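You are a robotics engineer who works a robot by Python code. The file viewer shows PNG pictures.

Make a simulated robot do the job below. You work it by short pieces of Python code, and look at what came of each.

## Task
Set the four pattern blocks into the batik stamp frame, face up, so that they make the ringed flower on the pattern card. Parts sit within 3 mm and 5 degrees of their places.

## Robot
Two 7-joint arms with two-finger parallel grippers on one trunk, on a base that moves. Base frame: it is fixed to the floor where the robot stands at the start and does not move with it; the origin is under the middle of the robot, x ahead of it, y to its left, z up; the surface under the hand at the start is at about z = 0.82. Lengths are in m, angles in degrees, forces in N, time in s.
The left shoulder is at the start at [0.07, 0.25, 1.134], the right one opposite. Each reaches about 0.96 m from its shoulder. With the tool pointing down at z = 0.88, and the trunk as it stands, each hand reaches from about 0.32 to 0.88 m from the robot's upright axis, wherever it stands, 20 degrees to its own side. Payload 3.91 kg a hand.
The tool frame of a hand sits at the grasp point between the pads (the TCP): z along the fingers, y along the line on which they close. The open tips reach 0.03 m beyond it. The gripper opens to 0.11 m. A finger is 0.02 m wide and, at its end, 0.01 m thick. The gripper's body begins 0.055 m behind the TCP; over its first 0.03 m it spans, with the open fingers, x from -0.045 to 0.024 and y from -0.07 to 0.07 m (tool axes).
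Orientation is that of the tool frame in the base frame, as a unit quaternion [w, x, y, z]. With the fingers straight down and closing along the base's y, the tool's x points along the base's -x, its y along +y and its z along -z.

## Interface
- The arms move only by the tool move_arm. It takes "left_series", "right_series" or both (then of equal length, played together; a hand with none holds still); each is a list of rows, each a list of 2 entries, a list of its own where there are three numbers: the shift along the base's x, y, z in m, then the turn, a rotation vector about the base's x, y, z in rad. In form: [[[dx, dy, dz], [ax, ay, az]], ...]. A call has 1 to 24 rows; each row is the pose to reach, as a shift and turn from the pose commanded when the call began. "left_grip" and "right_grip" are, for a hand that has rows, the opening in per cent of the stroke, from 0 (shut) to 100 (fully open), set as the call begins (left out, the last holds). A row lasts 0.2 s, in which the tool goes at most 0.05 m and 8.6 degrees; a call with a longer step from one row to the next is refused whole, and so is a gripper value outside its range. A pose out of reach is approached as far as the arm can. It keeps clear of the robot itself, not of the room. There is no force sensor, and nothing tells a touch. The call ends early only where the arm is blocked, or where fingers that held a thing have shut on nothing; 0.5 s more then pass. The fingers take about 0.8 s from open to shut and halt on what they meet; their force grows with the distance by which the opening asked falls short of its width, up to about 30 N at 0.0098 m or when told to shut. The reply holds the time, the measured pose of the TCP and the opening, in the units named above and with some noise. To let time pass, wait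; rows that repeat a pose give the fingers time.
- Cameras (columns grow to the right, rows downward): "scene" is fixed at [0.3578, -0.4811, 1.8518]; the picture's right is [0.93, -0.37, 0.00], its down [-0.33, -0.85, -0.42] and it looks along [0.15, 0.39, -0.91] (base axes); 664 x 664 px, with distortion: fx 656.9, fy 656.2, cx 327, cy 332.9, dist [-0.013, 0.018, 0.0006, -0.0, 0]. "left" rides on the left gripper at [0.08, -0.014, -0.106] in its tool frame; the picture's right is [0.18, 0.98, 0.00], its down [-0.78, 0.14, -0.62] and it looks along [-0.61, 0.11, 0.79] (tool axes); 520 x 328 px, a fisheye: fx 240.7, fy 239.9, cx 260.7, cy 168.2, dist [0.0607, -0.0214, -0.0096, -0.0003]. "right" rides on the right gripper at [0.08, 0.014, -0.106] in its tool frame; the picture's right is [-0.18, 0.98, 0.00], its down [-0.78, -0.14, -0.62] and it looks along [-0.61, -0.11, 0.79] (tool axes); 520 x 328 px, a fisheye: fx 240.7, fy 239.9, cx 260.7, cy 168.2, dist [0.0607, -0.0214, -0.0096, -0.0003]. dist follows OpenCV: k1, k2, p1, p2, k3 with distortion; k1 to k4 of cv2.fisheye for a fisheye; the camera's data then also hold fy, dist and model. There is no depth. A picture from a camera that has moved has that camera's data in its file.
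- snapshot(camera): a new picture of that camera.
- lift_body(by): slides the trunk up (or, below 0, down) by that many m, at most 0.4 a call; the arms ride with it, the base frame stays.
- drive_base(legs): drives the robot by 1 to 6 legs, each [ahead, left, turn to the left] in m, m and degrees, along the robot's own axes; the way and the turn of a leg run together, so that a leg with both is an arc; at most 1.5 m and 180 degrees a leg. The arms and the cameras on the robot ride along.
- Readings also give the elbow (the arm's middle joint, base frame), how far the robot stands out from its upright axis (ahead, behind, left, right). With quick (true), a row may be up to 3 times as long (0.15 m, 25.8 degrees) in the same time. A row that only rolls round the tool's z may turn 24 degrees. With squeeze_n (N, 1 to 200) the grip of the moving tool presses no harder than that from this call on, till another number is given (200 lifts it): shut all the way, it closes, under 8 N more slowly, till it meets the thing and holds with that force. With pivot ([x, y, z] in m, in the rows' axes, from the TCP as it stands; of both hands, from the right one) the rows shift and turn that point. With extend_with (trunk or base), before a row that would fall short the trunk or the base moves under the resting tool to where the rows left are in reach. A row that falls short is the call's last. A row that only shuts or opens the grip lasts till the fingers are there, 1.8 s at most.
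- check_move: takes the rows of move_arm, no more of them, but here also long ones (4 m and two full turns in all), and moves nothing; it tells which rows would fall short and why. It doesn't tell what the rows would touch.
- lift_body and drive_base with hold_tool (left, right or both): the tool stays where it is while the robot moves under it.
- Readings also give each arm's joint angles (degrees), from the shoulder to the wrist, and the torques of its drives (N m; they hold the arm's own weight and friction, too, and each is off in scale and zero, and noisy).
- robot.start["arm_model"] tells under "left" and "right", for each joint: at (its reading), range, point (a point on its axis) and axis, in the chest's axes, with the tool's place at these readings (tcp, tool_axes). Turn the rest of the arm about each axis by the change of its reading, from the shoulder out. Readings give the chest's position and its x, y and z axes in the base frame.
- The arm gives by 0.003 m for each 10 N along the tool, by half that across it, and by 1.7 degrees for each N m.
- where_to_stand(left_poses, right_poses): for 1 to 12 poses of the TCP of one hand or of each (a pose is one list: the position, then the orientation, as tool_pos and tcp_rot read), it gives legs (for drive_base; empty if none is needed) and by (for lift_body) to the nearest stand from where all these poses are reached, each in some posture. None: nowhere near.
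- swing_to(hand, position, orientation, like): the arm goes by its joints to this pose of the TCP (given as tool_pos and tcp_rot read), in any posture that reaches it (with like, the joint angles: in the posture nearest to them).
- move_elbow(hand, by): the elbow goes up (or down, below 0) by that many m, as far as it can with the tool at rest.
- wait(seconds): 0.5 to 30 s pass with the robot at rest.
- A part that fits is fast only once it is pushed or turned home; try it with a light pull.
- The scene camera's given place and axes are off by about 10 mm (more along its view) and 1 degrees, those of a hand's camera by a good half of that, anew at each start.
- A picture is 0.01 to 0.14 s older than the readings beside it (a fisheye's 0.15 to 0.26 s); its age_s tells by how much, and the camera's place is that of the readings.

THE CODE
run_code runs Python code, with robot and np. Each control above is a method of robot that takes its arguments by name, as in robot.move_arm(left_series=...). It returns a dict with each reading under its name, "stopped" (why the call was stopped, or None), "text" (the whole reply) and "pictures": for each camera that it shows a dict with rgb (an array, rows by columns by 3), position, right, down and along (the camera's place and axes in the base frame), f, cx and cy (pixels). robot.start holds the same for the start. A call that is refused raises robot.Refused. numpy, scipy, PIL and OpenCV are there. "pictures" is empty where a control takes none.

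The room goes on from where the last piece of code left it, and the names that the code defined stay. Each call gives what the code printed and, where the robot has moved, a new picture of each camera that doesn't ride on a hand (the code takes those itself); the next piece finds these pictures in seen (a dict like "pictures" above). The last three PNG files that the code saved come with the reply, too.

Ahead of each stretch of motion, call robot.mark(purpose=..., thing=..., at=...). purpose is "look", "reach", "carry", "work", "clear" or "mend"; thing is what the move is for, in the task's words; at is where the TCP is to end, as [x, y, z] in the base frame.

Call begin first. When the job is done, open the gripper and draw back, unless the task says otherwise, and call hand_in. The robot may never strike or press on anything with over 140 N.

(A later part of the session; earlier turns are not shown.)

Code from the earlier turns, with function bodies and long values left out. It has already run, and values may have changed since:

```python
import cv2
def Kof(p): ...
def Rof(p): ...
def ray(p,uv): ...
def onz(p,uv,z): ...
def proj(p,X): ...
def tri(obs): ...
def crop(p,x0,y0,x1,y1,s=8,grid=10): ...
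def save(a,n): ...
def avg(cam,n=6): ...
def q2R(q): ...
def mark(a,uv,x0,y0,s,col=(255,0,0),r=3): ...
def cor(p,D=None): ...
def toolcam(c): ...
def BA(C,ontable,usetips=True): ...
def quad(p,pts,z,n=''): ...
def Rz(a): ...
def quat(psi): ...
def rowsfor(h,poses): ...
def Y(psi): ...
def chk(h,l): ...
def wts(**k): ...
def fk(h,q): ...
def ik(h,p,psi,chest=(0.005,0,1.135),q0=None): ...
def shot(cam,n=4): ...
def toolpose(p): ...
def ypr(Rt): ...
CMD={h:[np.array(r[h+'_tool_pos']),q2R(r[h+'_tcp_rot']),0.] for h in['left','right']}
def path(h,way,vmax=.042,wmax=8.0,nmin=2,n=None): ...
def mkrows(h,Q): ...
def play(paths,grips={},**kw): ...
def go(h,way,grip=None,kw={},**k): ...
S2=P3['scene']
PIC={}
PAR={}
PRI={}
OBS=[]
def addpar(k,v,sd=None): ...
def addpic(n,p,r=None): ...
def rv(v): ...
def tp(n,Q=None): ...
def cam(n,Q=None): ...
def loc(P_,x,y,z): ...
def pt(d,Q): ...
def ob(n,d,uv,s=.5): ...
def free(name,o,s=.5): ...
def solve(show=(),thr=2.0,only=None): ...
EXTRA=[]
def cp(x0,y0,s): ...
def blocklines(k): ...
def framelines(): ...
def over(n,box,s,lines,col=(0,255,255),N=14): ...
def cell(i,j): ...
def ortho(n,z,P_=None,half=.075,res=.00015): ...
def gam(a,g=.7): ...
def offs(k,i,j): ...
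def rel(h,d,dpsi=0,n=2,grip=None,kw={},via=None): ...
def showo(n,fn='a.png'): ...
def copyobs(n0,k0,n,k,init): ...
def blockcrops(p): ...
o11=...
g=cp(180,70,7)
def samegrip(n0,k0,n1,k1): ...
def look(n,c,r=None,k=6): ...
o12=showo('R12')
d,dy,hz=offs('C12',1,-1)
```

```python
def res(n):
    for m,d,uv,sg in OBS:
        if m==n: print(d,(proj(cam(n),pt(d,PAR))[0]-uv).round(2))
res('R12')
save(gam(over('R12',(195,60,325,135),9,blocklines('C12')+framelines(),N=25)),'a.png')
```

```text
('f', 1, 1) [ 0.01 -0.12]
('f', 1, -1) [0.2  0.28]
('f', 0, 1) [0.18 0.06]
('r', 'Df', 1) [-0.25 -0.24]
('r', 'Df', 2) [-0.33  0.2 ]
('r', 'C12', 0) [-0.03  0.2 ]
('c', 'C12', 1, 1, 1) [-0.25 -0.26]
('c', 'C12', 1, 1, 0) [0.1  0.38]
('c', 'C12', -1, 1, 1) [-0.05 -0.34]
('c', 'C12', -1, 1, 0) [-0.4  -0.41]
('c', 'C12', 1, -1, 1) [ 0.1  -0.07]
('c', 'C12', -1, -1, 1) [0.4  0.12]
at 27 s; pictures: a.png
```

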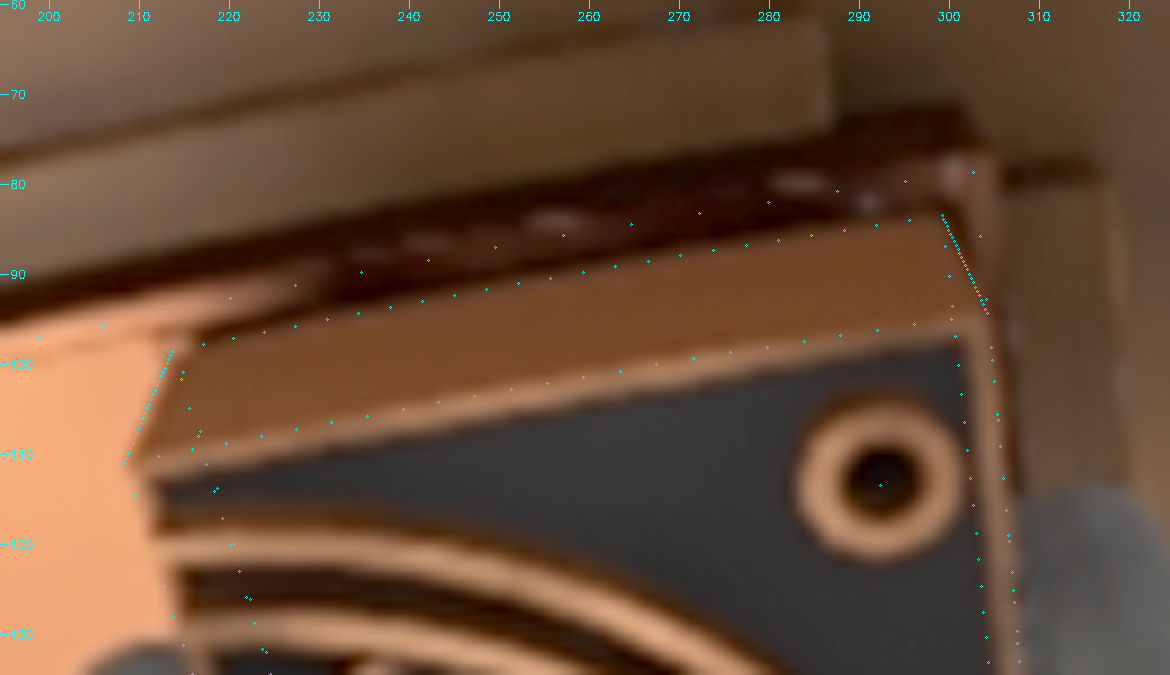

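```python
r=rel('right',[-.0001,-.0008,-.0137],-.1,n=3,via=[-.0001,-.0009,-.001])
R13=look('R13','right');o13=showo('R13')
```

```text
right 3 rows; aim [  0.6209  -0.322    0.9323 188.3355] at [0.6201, -0.3231, 0.9331] [-171.51    0.14    0.33] grip 0.0544 
  j [89.6, 56.6, -91.0, 111.4, 89.4, -88.7, -133.7] tq [26.0, -1.44, 8.26, -0.2, 0.08, 0.08, 0.08] chest [0.0851, -0.042, 1.1346]
R13 read [0.6201, -0.3231, 0.9331] [-171.51    0.14    0.33] 0.0544 cam-derived [ 0.6203 -0.3228  0.9332] [-171.53    0.24    0.27]
at 28 s; pictures: scene, a.png
```

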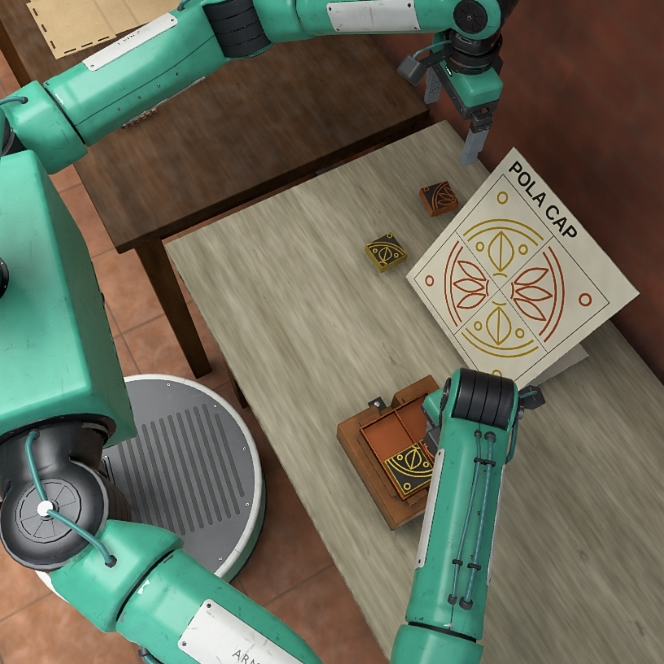

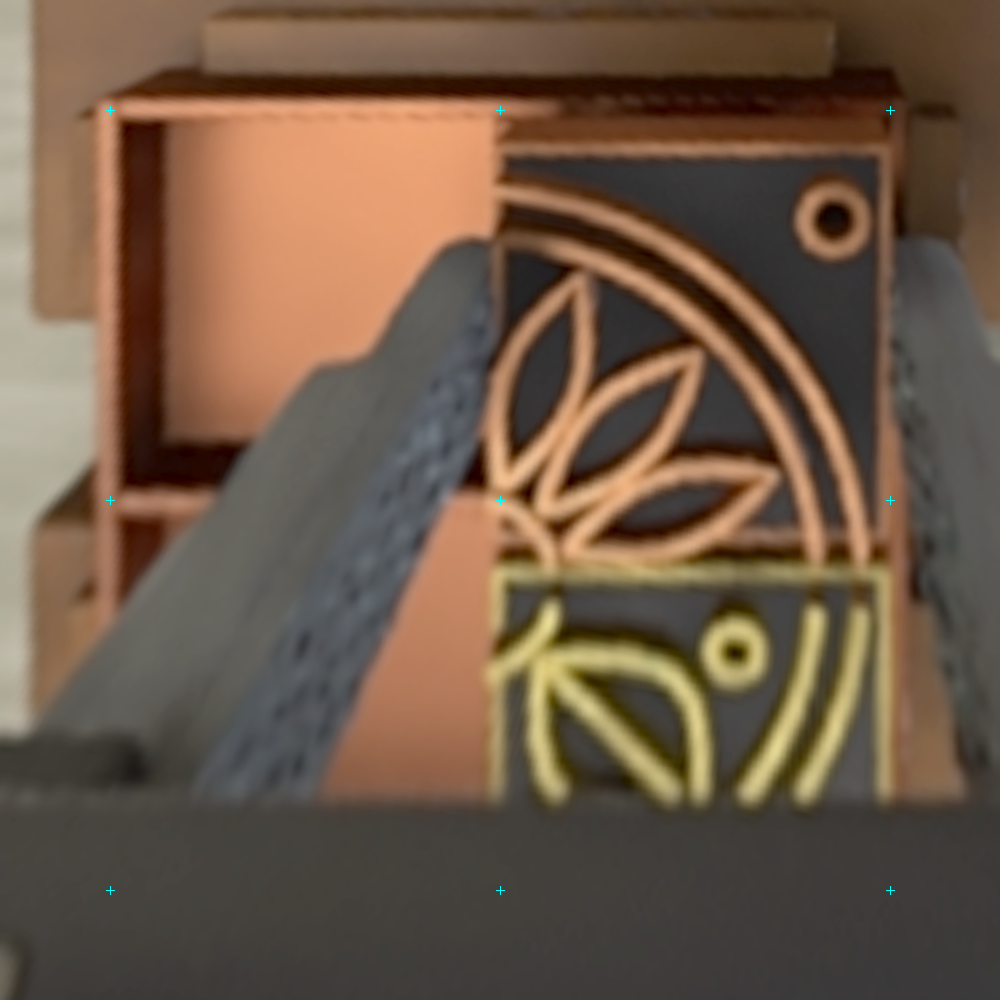

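```python
robot.mark(purpose='clear',thing='red pattern block',at=[.58,-.56,1.0])
r=rel('right',[0,0,0],n=1,grip=68)
T=CMD['right'][0]
Q=path('right',[[T[0],T[1],1.0,188.3],[.61,-.40,1.0,180],[.58,-.56,1.0,160]]);print(Q.round(3))
r=play({'right':Q})
L2=look('L2','left');S5=shot('scene',6)
save(crop(S5,325,365,505,540,6),'b.png');save(np.vstack([blockcrops(S2),blockcrops(S5)]),'a.png')
print(PAR['A'],PAR['B'],onz(cam('S'),[(514.5,147)],PAR['cardTR'][2]))
```

```text
right 1 rows; aim [  0.6209  -0.322    0.9323 188.3355] at [0.6199, -0.3228, 0.9328] [-171.51    0.14    0.33] grip 0.0745 
  j [89.6, 56.6, -90.9, 111.5, 89.5, -88.7, -133.6] tq [25.66, -1.73, 8.35, 0.08, 0.08, 0.03, 0.09] chest [0.0851, -0.042, 1.1346]
[[  0.621  -0.323   0.955 188.181]
 [  0.619  -0.339   0.992 186.475]
 [  0.613  -0.378   1.    182.204]
 [  0.606  -0.419   1.    177.362]
 [  0.598  -0.46    1.    172.391]
 [  0.591  -0.501   1.    167.359]
 [  0.583  -0.542   1.    162.29 ]
 [  0.58   -0.56    1.    160.   ]]
right 8 rows; aim [  0.58  -0.56   1.   160.  ] at [0.5784, -0.5606, 1.0] [160.42   0.    -0.  ] grip 0.0745 
  j [93.0, 81.5, -84.7, 104.1, 92.3, -97.7, -137.6] tq [17.47, -2.4, 8.62, -0.56, 0.06, -0.04, 0.13] chest [0.084, -0.0419, 1.1355]
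L2 read [0.7649, 0.0627, 1.1433] [-0.11  0.11  0.11] 0.1102 cam-derived [0.7653 0.0625 1.1429] [-0.08  0.05  0.09]
[ 0.69385699  0.05433554 10.82431099] [ 0.83223145  0.1275313  90.09249264] [[0.8598449  0.02092556 1.08173465]]
at 32 s; pictures: scene, b.png, a.png
```

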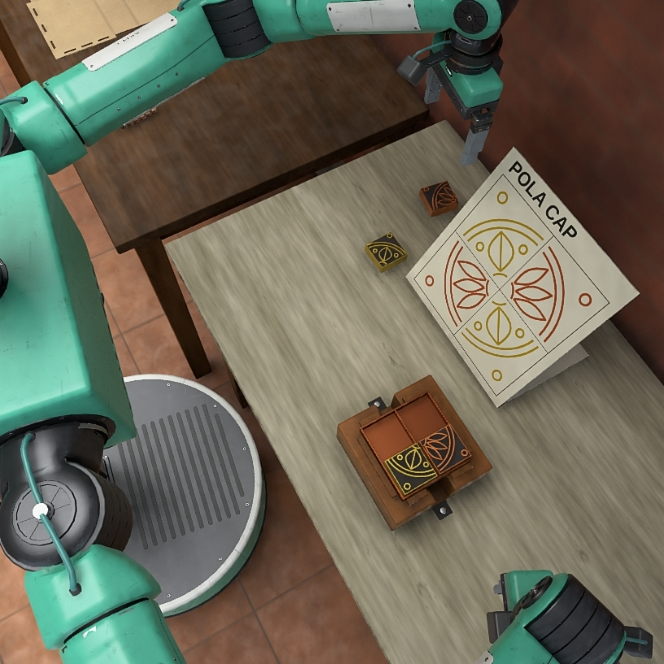

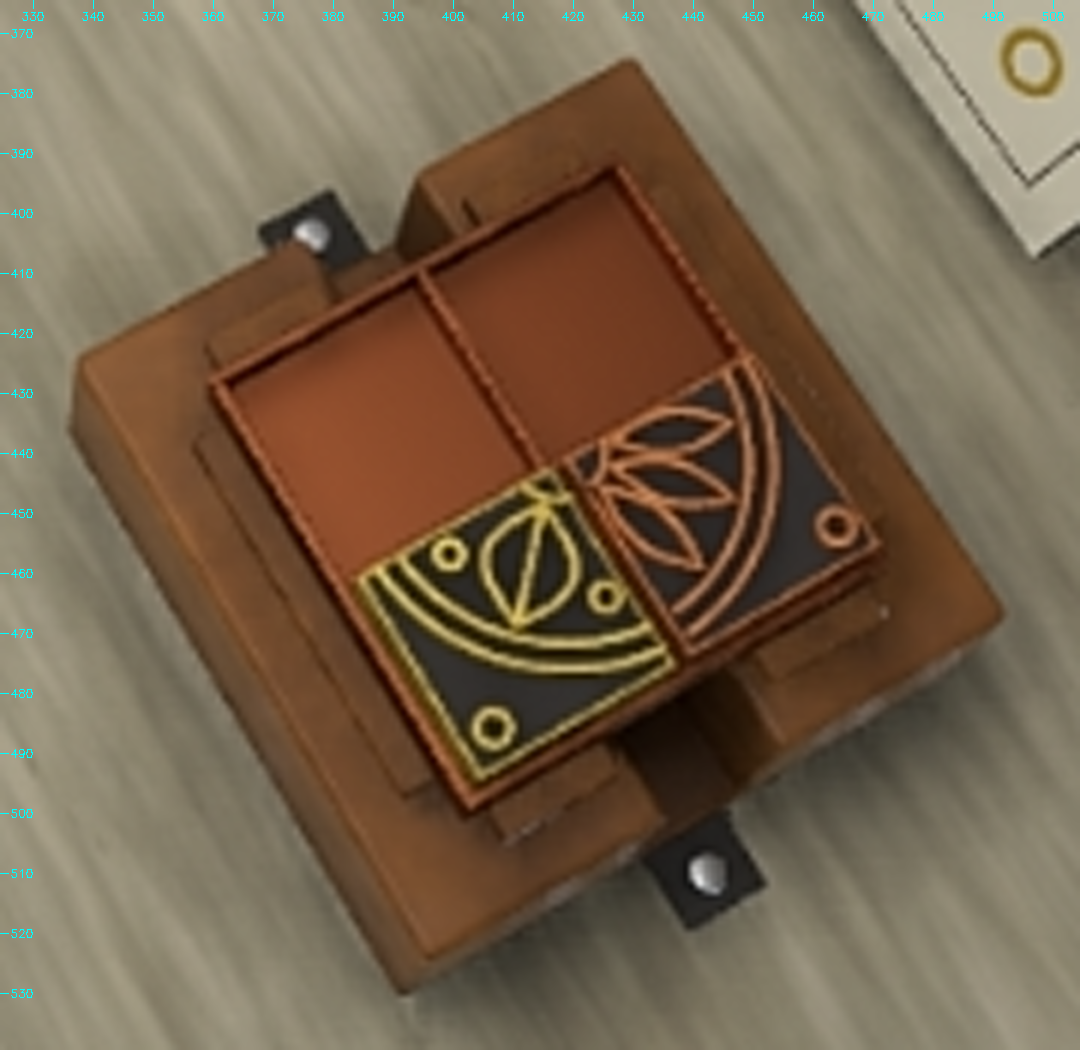

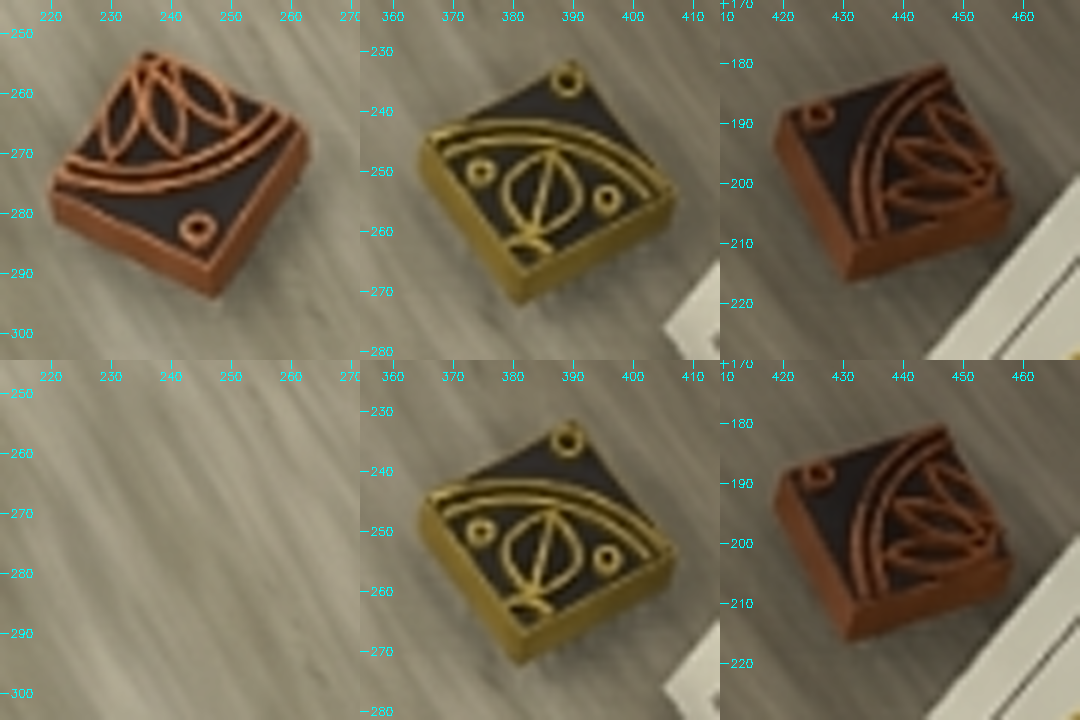

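```python
def flow(n0,n1,filt=lambda d:True):
    l=[o for o in OBS if o[0]==n0 and filt(o[1])];a=np.float32([o[2] for o in l]).reshape(-1,1,2)
    G=lambda n:cv2.cvtColor(PIC[n]['rgb'],cv2.COLOR_RGB2GRAY)
    b,st,_=cv2.calcOpticalFlowPyrLK(G(n0),G(n1),a,None,winSize=(15,15),maxLevel=1);return l,b.reshape(-1,2),(b-a).reshape(-1,2)
l,b,dd=flow('L1','L2');print(dd.round(1).tolist())
for o,uv in zip(l,b): ob('L2',o[1],uv,o[3])
OBS[:]=[o for o in OBS if o[0]!='L1']
PRI['n_R1']=(np.zeros(6),np.array([.002]*3+[.003]*3));PRI['n_R2']=(np.zeros(6),np.array([.001]*3+[.002]*3))
addpar('Cf',[.619,-.3227,-81.2,.891]);g=cp(325,365,6);ob('S',('r','Cf',0),g(836,526),.3)
for d,uv in[((1,1,1),(881,545)),((1,-1,1),(689,659)),((-1,-1,1),(561,458)),((-1,1,1),(750,351))]: ob('S',('c','Cf')+d,g(*uv))
EXTRA.append(lambda Q:(Q['Cf'][3]-Q['Df'][3])/.002)
solve(['d_left','A','B','Cf','zt'])
CMD['left']=[np.array([.7645,.0628,1.1438]),Y(-.05),-.05]
B=PAR['B']
Q=path('left',[[.79,.17,1.10,-30],[B[0],.14,.95,-88],[B[0],B[1],.897,B[2]-180]])
ck=robot.check_move(left_series=mkrows('left',Q));print(len(Q),ck['text']);print(Q.round(3))
if 'short' not in ck['text']:
    robot.mark(purpose='reach',thing='red pattern block',at=[float(B[0]),float(B[1]),.8625])
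    r=play({'left':Q},{'left':68})
    L3=look('L3','left')
    save(gam(over('L3',(175,45,345,175),7,blocklines('B'))),'a.png');save(crop(L3,0,0,520,328,2,20),'b.png')
```

```text
[[-0.20000000298023224, -0.8999999761581421], [0.800000011920929, -1.2000000476837158], [1.0, -1.100000023841858], [-0.800000011920929, -0.20000000298023224], [-1.0, 0.20000000298023224], [1.5, -1.0], [1.2000000476837158, -1.2000000476837158], [1.7999999523162842, -1.0], [0.699999988079071, -1.0], [1.600000023841858, -0.5], [1.7000000476837158, -0.6000000238418579], [1.399999976158142, 0.10000000149011612], [0.8999999761581421, 0.0], [1.2000000476837158, -0.699999988079071]]
cost 101.2 n 682 214
d_left [ 0.005   0.0032 -0.0036 -0.0016 -0.0083  0.0065] +- [0.0006 0.0006 0.001  0.0032 0.0028 0.0018]
A [ 0.694   0.055  10.8719] +- [0.0006 0.0005 0.4082]
B [ 0.8328  0.1286 90.3004] +- [0.0009 0.0008 0.7024]
Cf [  0.6194  -0.3223 -81.0036   0.8918] +- [0.0007 0.0005 0.5287 0.0022]
zt [0.8203] +- [0.0008]
  res R0 ('f', 1, 1) [ 1.5 -0.2]
13 every row is in reach
[[  0.768   0.077   1.137  -4.308]
 [  0.775   0.101   1.125 -12.05 ]
 [  0.781   0.12    1.111 -19.792]
 [  0.787   0.136   1.097 -27.534]
 [  0.793   0.147   1.081 -35.275]
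 [  0.799   0.154   1.064 -43.017]
 [  0.805   0.157   1.046 -50.759]
 [  0.811   0.155   1.026 -58.501]
 [  0.817   0.151   1.005 -66.243]
 [  0.822   0.146   0.982 -73.985]
 [  0.828   0.14    0.953 -81.727]
 [  0.832   0.132   0.915 -88.419]
 [  0.833   0.129   0.897 -89.7  ]]
left 13 rows; aim [  0.8328   0.1286   0.897  -89.6996] at [0.8334, 0.1287, 0.8972] [-89.68   0.    -0.  ] grip 0.0749 
  j [84.1, 22.4, -86.0, 60.7, 84.3, -88.6, -51.5] tq [31.4, -0.57, 8.85, 0.87, 0.75, -0.31, -0.43] chest [0.0846, -0.0407, 1.1361]
L3 read [0.8335, 0.1288, 0.8973] [-89.68   0.    -0.  ] 0.0749 cam-derived [0.8334 0.1291 0.898 ] [-89.67  -0.05  -0.08]
at 36 s; pictures: scene, a.png, b.png
```

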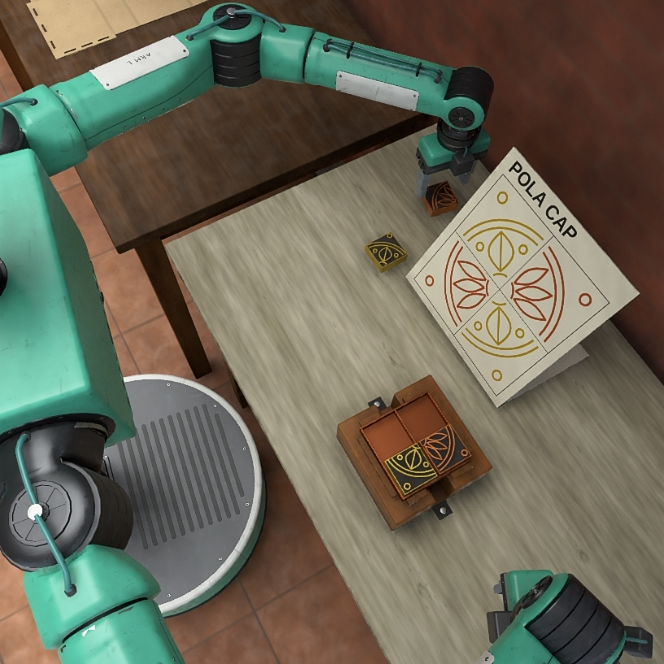

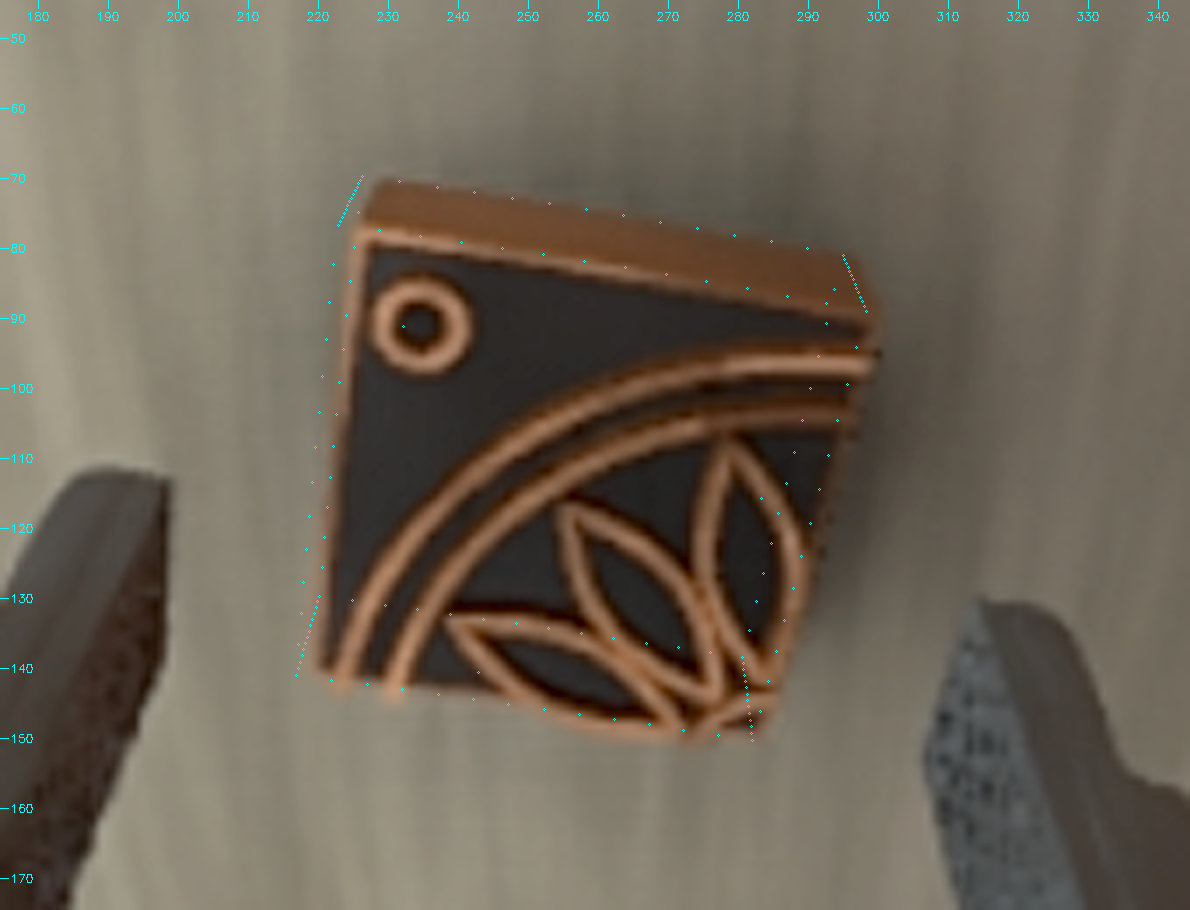

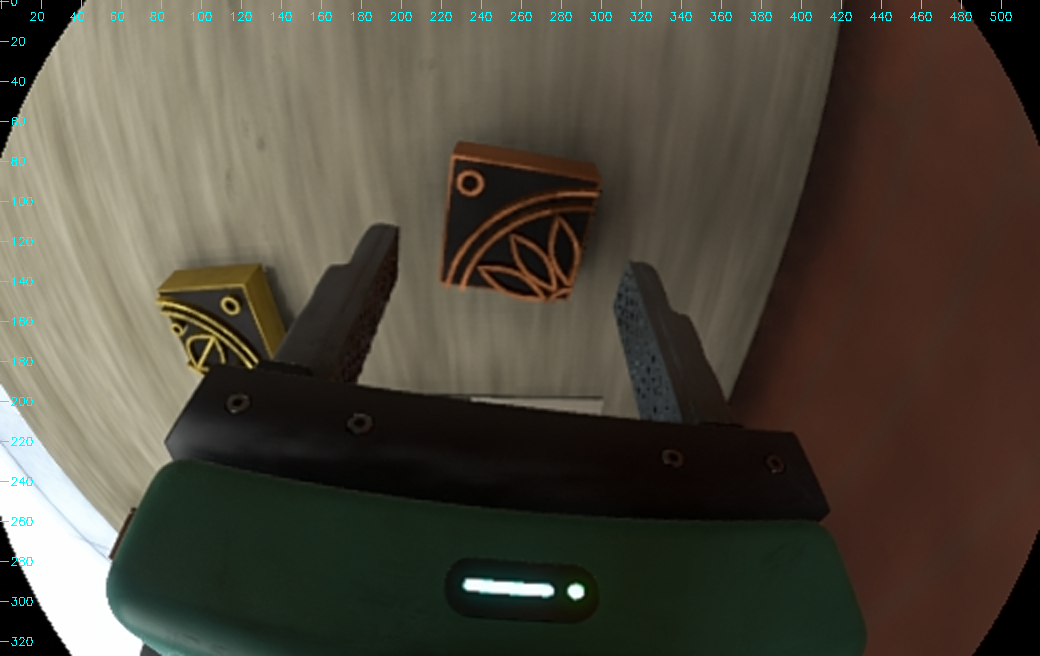

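```python
g=cp(175,45,7);ob('L3',('r','B',0),g(422,326),.3)
for d,uv in[((1,1,1),(355,226)),((1,1,0),(380,176)),((1,-1,1),(882,312)),((1,-1,0),(857,255)),((-1,1,1),(315,675)),((-1,-1,1),(765,738))]: ob('L3',('c','B')+d,g(*uv))
for d,uv,s in[((1,-.03745),(172,478),.6),((-1,-.03745),(166,668),1.2),((1,.03745),(978,594),.6),((-1,.03745),(921,762),1.2)]: ob('LT',('t',)+d,g(*uv),s)
ob('L3',('r','A',0),(114.7,152),.6)
solve(['d_left','zt','A','B','n_L3'])
T,Rt=tp('L3');print(T,ypr(Rt))
d=np.r_[PAR['B'][:2],PAR['zt'][0]+.0422]-T;dpsi=(PAR['B'][2]-ypr(Rt)[0]+45)%90-45;print(d,dpsi)
if np.linalg.norm(d[:2])<.005:
    r=rel('left',d,dpsi,n=3,via=[d[0],d[1],d[2]/2])
    r=rel('left',[0,0,0],n=1,grip=0,kw=dict(squeeze_n=25))
    L4=shot('left',6);addpic('L4',L4,r)
    save(gam(over('L4',(175,70,345,200),7,blocklines('B'))),'a.png')
```

```text
cost 106.6 n 712 220
d_left [ 0.0049  0.003  -0.0038 -0.0041 -0.0089  0.0077] +- [0.0005 0.0005 0.0009 0.0026 0.0023 0.0016]
zt [0.8202] +- [0.0007]
A [ 0.6947  0.0551 10.835 ] +- [0.0004 0.0004 0.3946]
B [ 0.834   0.1287 90.2566] +- [0.0005 0.0005 0.2735]
n_L3 [-0.0004 -0.      0.0002  0.      0.0001  0.0001] +- [0.0005 0.0004 0.0005 0.0015 0.0015 0.0014]
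  res R0 ('f', 1, 1) [ 1.5 -0.2]
[0.83303361 0.128918   0.89774553] [-89.67  -0.02  -0.04]
[ 0.0009971  -0.00022866 -0.03536582] -0.07336363635522503
left 3 rows; aim [  0.8338   0.1284   0.8616 -89.7729] at [0.8335, 0.1304, 0.8617] [-89.76   0.08   0.08] grip 0.0749 
  j [81.3, 21.9, -86.3, 59.6, 82.7, -86.1, -52.0] tq [30.39, -0.55, 8.79, 1.06, 0.55, -0.14, -0.34] chest [0.0846, -0.0407, 1.1361]
left 1 rows; aim [  0.8338   0.1284   0.8616 -89.7729] at [0.8339, 0.1302, 0.8618] [-89.6    0.16   0.16] grip 0.0543 
  j [81.3, 21.7, -86.3, 59.3, 82.7, -86.3, -52.1] tq [30.11, -0.99, 8.9, 1.33, 0.76, -0.36, -0.42] chest [0.0847, -0.0407, 1.1361]
at 38 s; pictures: scene, a.png
```

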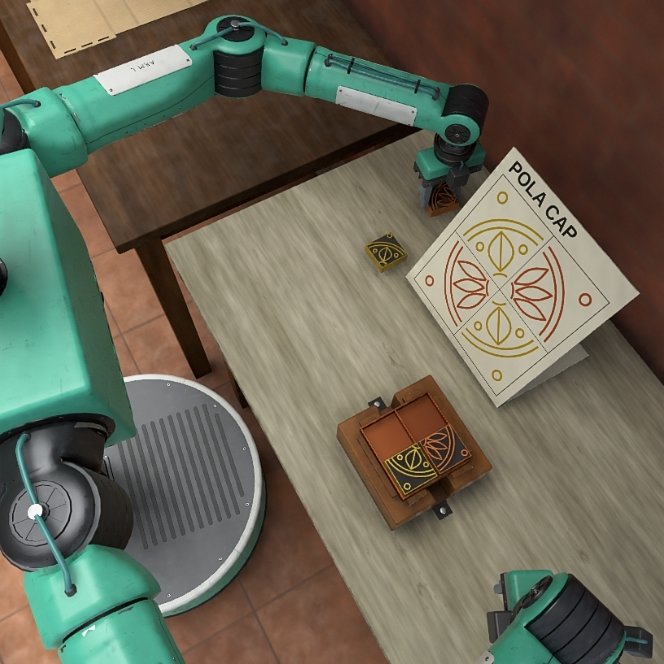

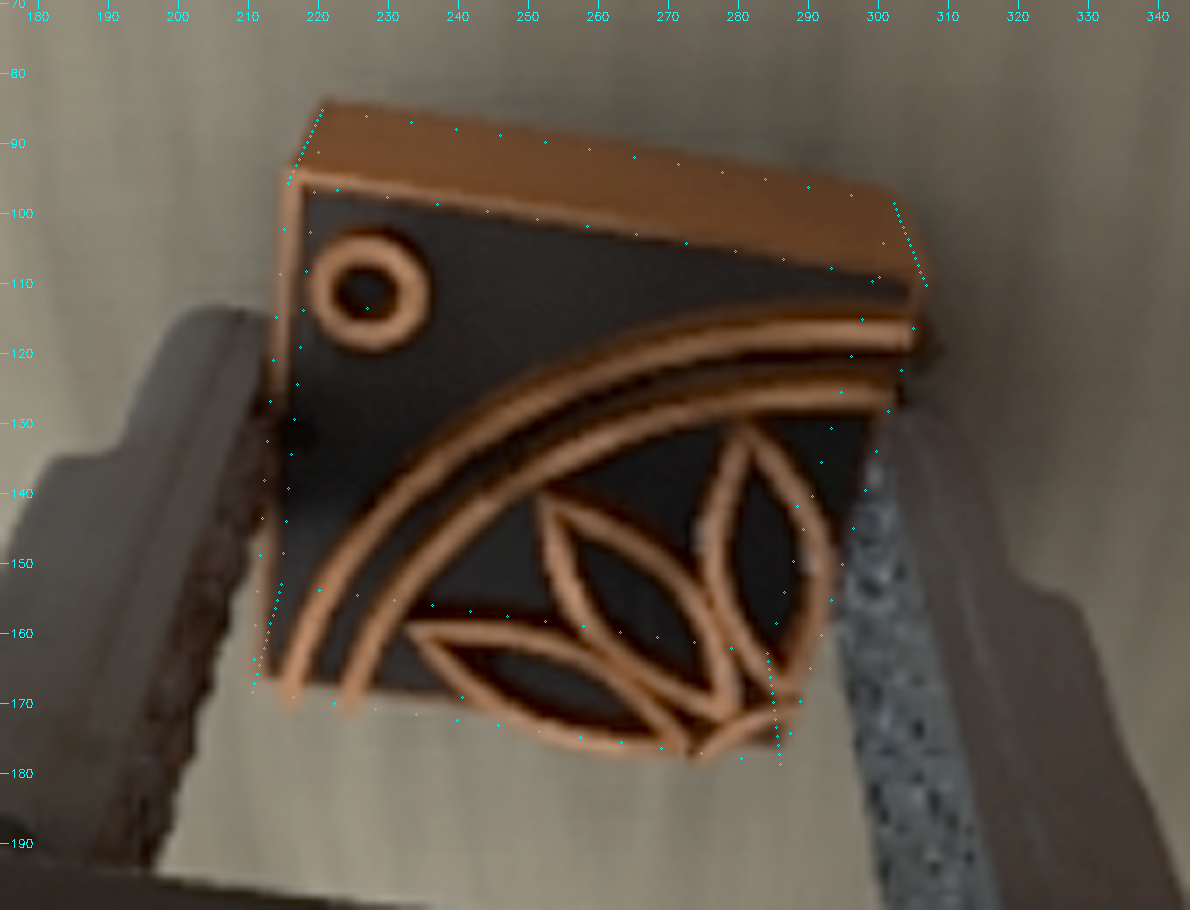

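```python
c=cell(-1,1);T=CMD['left'][0];print(c);e=[c[0],c[1]]
Q=path('left',[[T[0],T[1],.94,-89.8],[.62,.13,.985,-86],[e[0],e[1],.985,-81.2],[e[0],e[1],.96,-81.2]])
ck=robot.check_move(left_series=mkrows('left',Q));print(len(Q),ck['text']);print(Q.round(3))
if 'short' not in ck['text']:
    robot.mark(purpose='carry',thing='red pattern block',at=[float(c[0]),float(c[1]),.933])
    r=play({'left':Q})
    L5=look('L5','left');ol5=showo('L5')
    save(gam(crop(L5,175,70,345,200,7)),'b.png');save(crop(L5,0,0,520,328,2,20),'c.png')
```

```text
[ 0.55166832 -0.27353025  0.90035558]
17 every row is in reach
[[  0.832   0.128   0.883 -89.739]
 [  0.814   0.129   0.919 -89.436]
 [  0.782   0.129   0.943 -88.884]
 [  0.745   0.129   0.958 -88.225]
 [  0.706   0.127   0.967 -87.515]
 [  0.67    0.112   0.974 -86.737]
 [  0.642   0.084   0.979 -85.987]
 [  0.621   0.05    0.982 -85.317]
 [  0.606   0.013   0.984 -84.721]
 [  0.595  -0.025   0.985 -84.183]
 [  0.587  -0.064   0.985 -83.689]
 [  0.58   -0.104   0.985 -83.218]
 [  0.574  -0.143   0.984 -82.749]
 [  0.567  -0.183   0.982 -82.28 ]
 [  0.56   -0.222   0.979 -81.812]
 [  0.554  -0.261   0.971 -81.352]
 [  0.552  -0.274   0.96  -81.2  ]]
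left 17 rows; aim [  0.5517  -0.2735   0.96   -81.2   ] at [0.5518, -0.2723, 0.9606] [-81.4    0.17   0.15] grip 0.0543 
  j [89.3, -13.3, -86.0, 77.9, 88.3, -94.0, 9.8] tq [25.53, -2.06, 10.24, 0.33, 0.74, -0.22, -0.49] chest [0.0851, -0.0428, 1.1307]
L5 read [0.5516, -0.2724, 0.9606] [-81.4    0.01   0.16] 0.0543 cam-derived [ 0.5518 -0.2732  0.96  ] [-81.31  -0.     0.23]
at 42 s; pictures: scene, a.png, b.png, c.png
```

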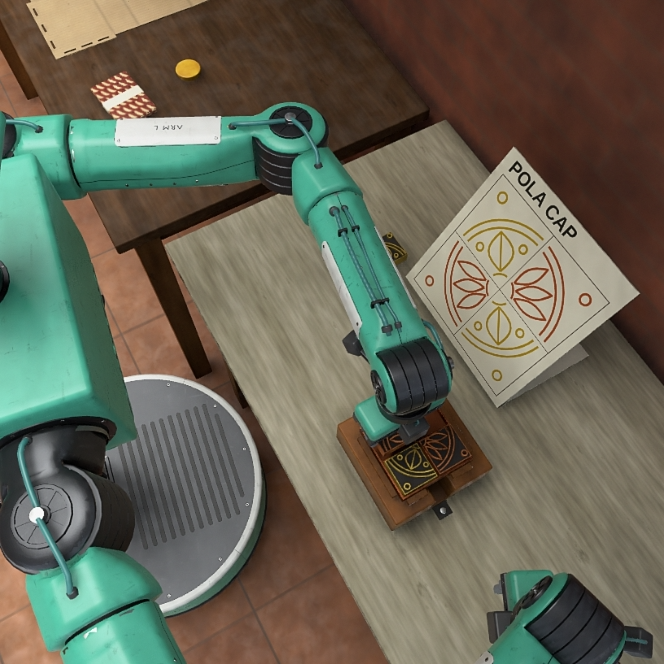

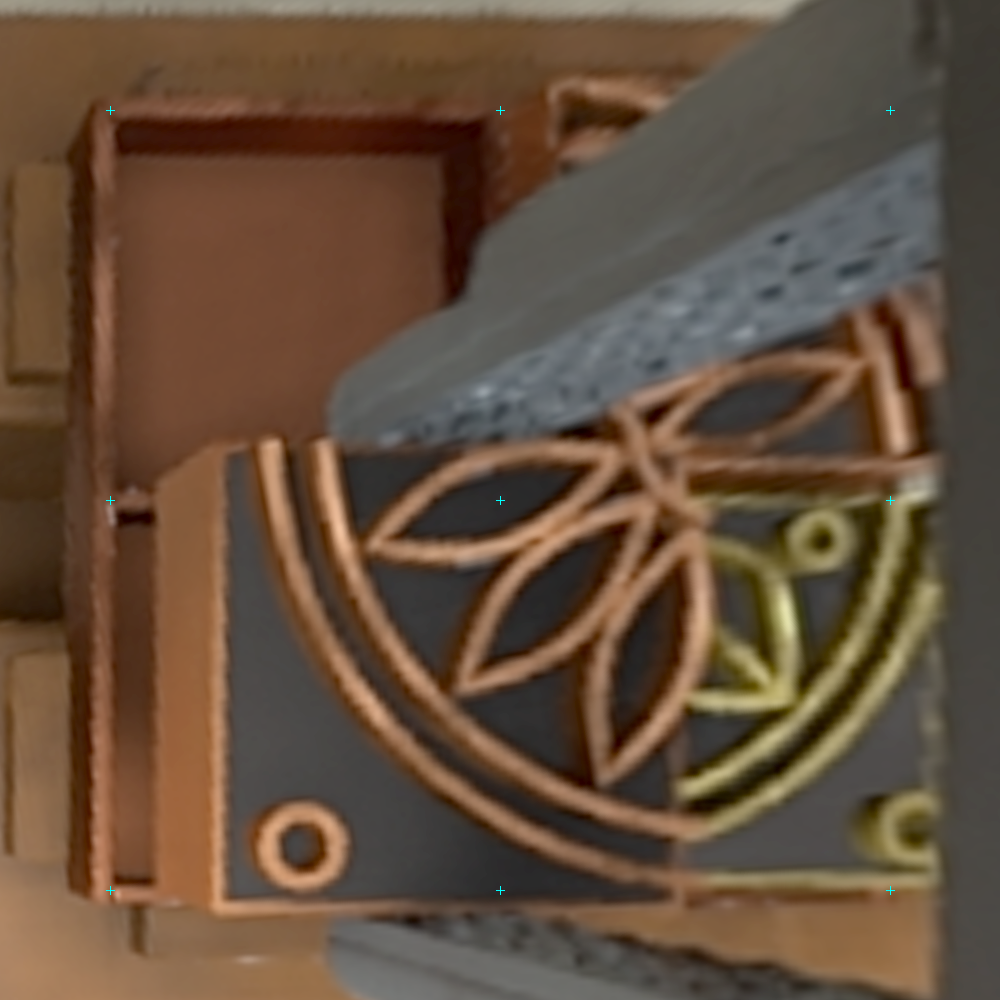

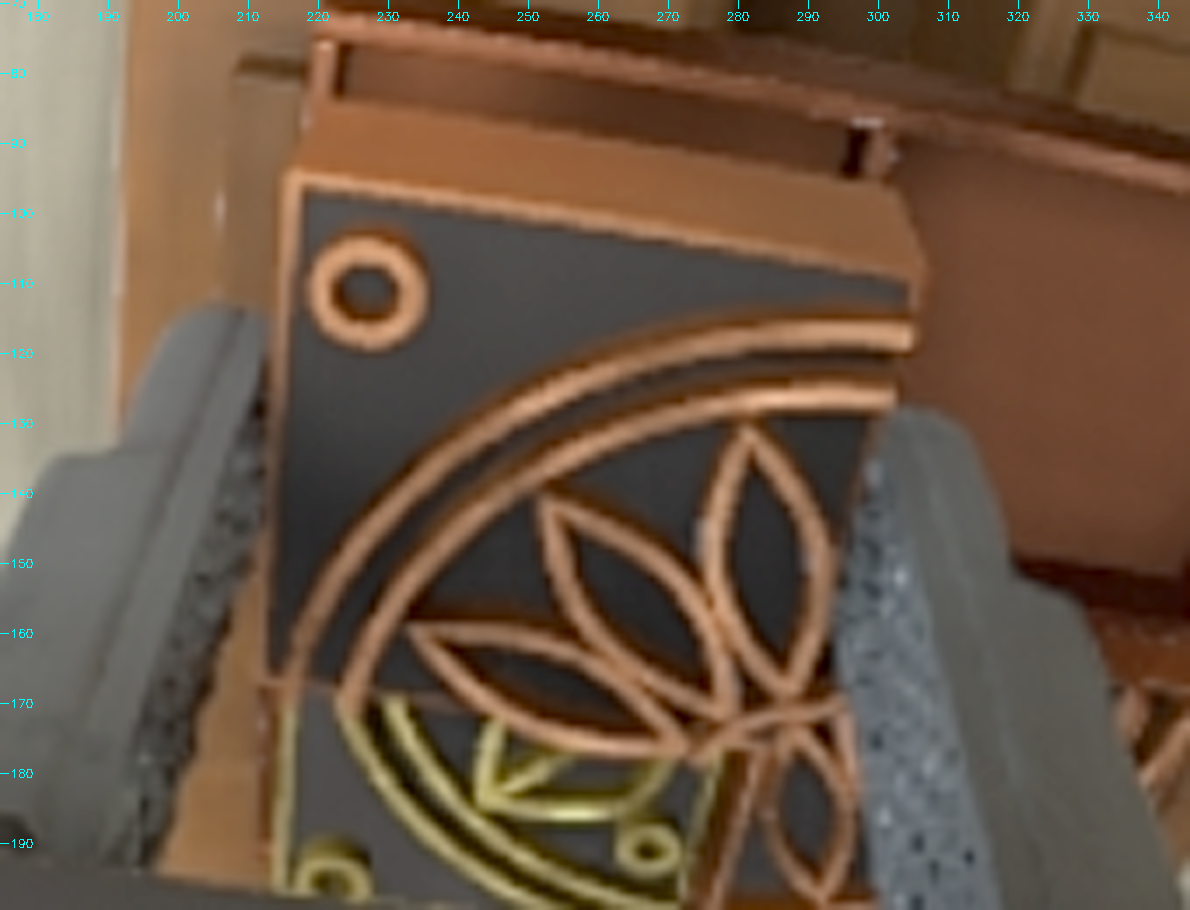

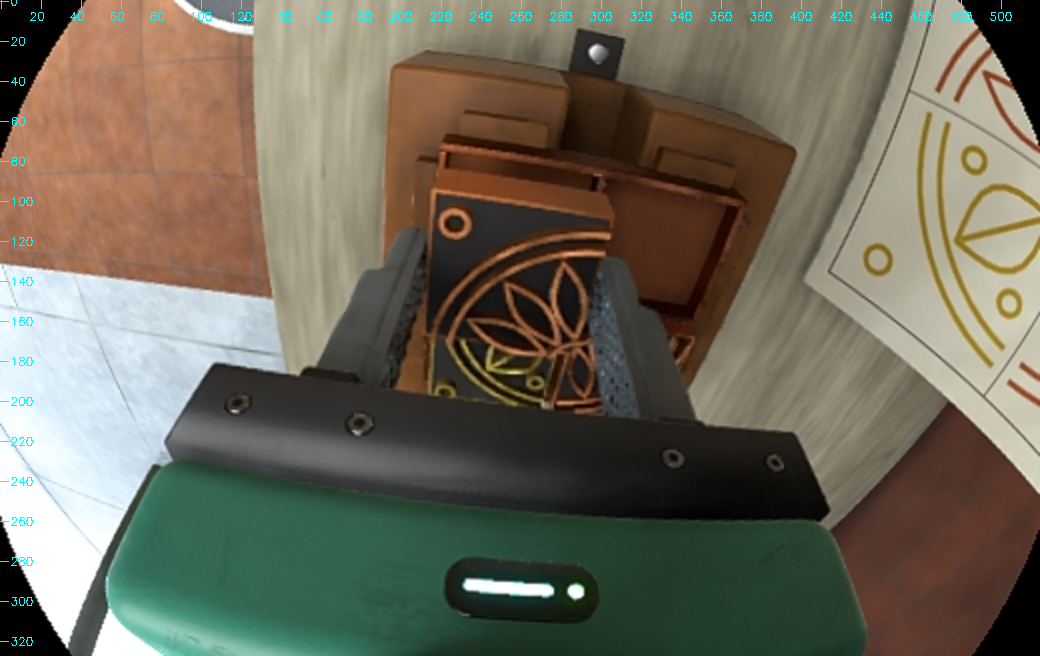

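```python
for ij,uv,s in[((1,1),(103,110),.4),((0,1),(103,502),.35),((-1,1),(101,894),.35),((1,0),(494,111),.7)]: ob('L5',('f',)+ij,ol5(*uv),s)
ob('L5',('ff',1,0,-1,1),ol5(443,154),.5)
ob('L5',('r','Df',1),ol5(821,540),.35);ob('L5',('r','Df',0),ol5(916,828),.5)
g=cp(0,0,2);free('screwL',dict(L5=g(598,53)),.7);free('cardBRr',dict(L5=g(878.5,260)));free('cardBR',dict(L5=g(805,280)),.7)
g=cp(175,70,7);addpar('B4',PAR['B']);addpar('B5',[.552,-.2735,98.8,.918])
for n,k in(('L4','B4'),('L5','B5')):
    ob(n,('r',k,0),g(368,293),.3)
    for d,uv in[((1,1,1),(283,168)),((1,1,0),(322,97)),((1,-1,1),(929,271)),((1,-1,0),(895,188)),((-1,1,1),(253,685)),((-1,-1,1),(785,752))]: ob(n,('c',k)+d,g(*uv))
samegrip('L4','B4','L5','B5')
solve(['d_left','F','Fp','Fz','Fd','zt','bh','rel','Df','B5','n_L5']);d,dy,hz=offs('B5',-1,1)
if np.linalg.norm(d)<.003 and .012<hz<.022:
    r=rel('left',[d[0],d[1],.003-hz],dy,n=2)
    L6=look('L6','left');ol6=showo('L6')
```

```text
cost 110.9 n 775 239
d_left [ 0.005   0.0029 -0.0037 -0.0043 -0.0091  0.0077] +- [0.0004 0.0005 0.0007 0.0022 0.0019 0.0014]
F [ 0.5852 -0.2981  8.7501] +- [0.0002 0.0002 0.0827]
Fp [0.059] +- [0.0001]
Fz [0.0801] +- [0.0005]
Fd [0.0108] +- [0.0005]
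zt [0.8201] +- [0.0007]
bh [0.0194] +- [0.0002]
rel [0.0048] +- [0.0002]
Df [  0.5611  -0.3311 188.5645   0.8909] +- [0.0003 0.0003 0.2364 0.0007]
B5 [ 0.5519 -0.273  98.7266  0.9187] +- [0.0003 0.0004 0.234  0.0008]
n_L5 [ 0.0003 -0.0003  0.0002 -0.0003  0.0001  0.0001] +- [0.0003 0.0004 0.0004 0.0015 0.0014 0.0013]
  res R0 ('f', 1, 1) [ 1.5 -0.2]
to move mm [-0.3 -0.5] yaw 0.02 bottom over wall top 18.6
left 2 rows; aim [  0.5514  -0.274    0.9444 -81.1765] at [0.5519, -0.2737, 0.9453] [-81.4    0.17   0.15] grip 0.0543 
  j [88.1, -13.2, -87.1, 78.0, 87.2, -93.0, 9.8] tq [25.15, -2.14, 10.38, 0.42, 0.66, -0.24, -0.43] chest [0.085, -0.043, 1.1307]
L6 read [0.5519, -0.2736, 0.9455] [-81.4    0.17   0.15] 0.0543 cam-derived [ 0.5521 -0.274   0.9462] [-81.31  -0.06   0.21]
at 44 s; pictures: scene, a.png
```

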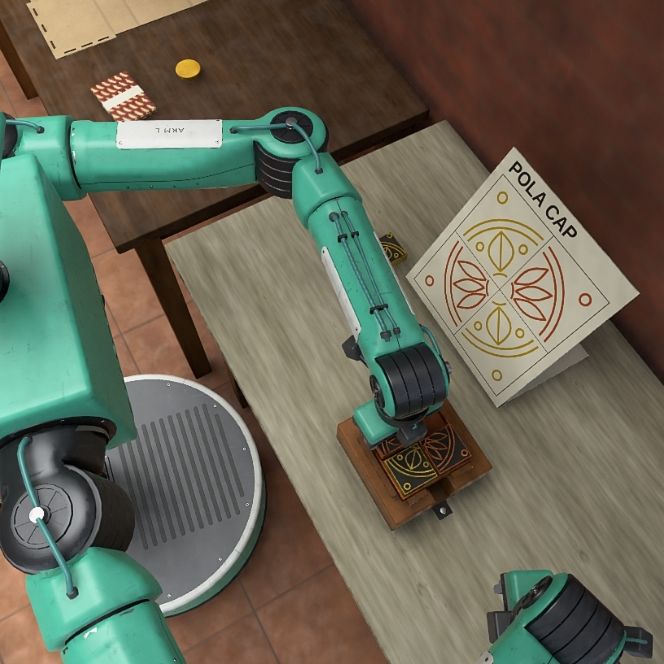

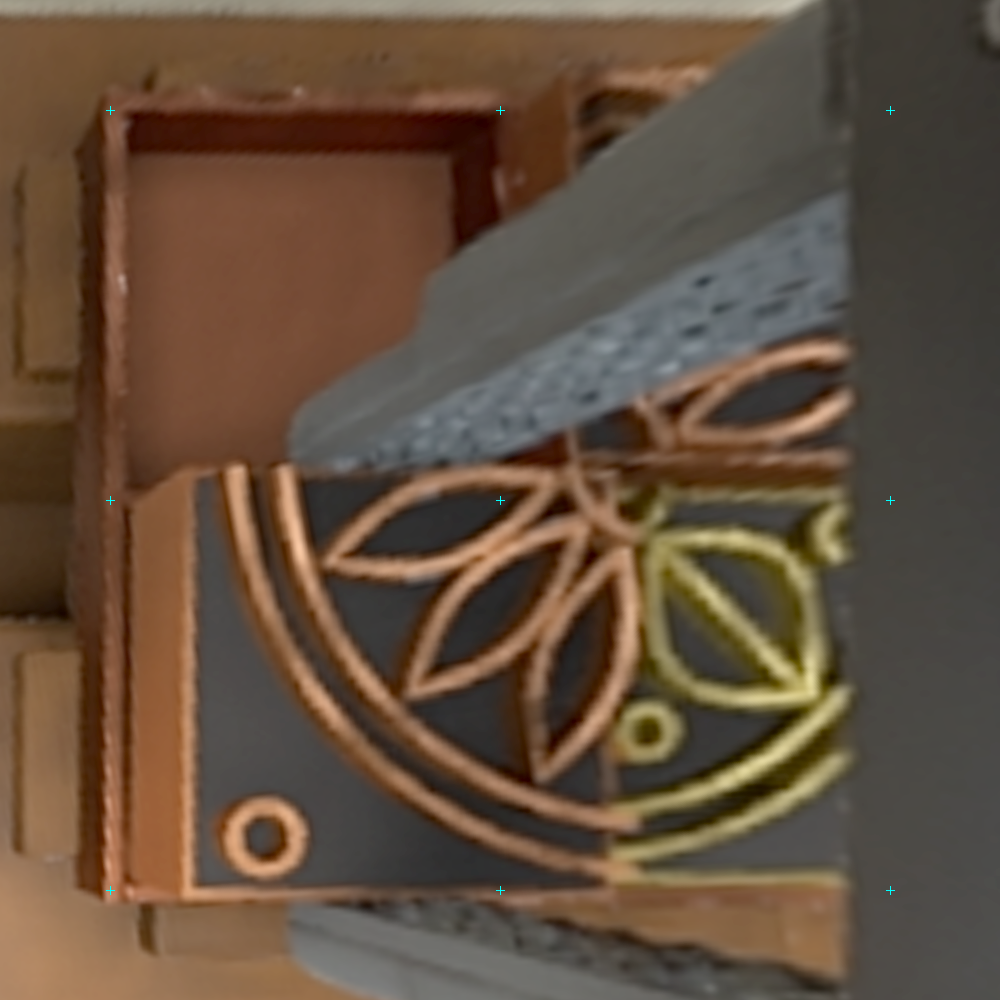

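```python
for ij,uv,s in[((1,1),(117,103),.4),((-1,1),(113,894),.35),((1,0),(510,103),.7)]: ob('L6',('f',)+ij,ol6(*uv),s)
ob('L6',('ff',1,0,-1,1),ol6(452,151),.5);ob('L6',('r','Df',2),ol6(651,732),.35)
copyobs('L5','B5','L6','B6',[.552,-.2735,98.8,.904]);samegrip('L4','B4','L6','B6')
solve(['B6','n_L6']);d,dy,hz=offs('B6',-1,1)
if np.linalg.norm(d)<.001:
    r=rel('left',[d[0],d[1],-.0133],0,n=3,via=[d[0],d[1],-.002])
    L7=look('L7','left');ol7=showo('L7')
```

```text
cost 115.3 n 808 249
B6 [ 0.5519 -0.2729 98.7771  0.9034] +- [0.0003 0.0004 0.2377 0.0008]
n_L6 [-0.      0.0007 -0.0006  0.0002  0.0002  0.0003] +- [0.0003 0.0004 0.0005 0.0015 0.0014 0.0014]
  res R0 ('f', 1, 1) [ 1.5 -0.2]
to move mm [-0.28 -0.62] yaw -0.03 bottom over wall top 3.0
left 3 rows; aim [  0.5511  -0.2746   0.9311 -81.1765] at [0.5516, -0.2743, 0.9317] [-81.4    0.17   0.15] grip 0.0543 
  j [87.0, -13.3, -87.9, 77.8, 86.3, -92.2, 9.7] tq [24.02, -2.7, 9.54, 1.57, 0.78, -0.08, -0.4] chest [0.0848, -0.0429, 1.1307]
L7 read [0.5515, -0.2743, 0.9317] [-81.4    0.17   0.15] 0.0543 cam-derived [ 0.5516 -0.2742  0.9321] [-81.22  -0.02   0.14]
at 45 s; pictures: scene, a.png
```

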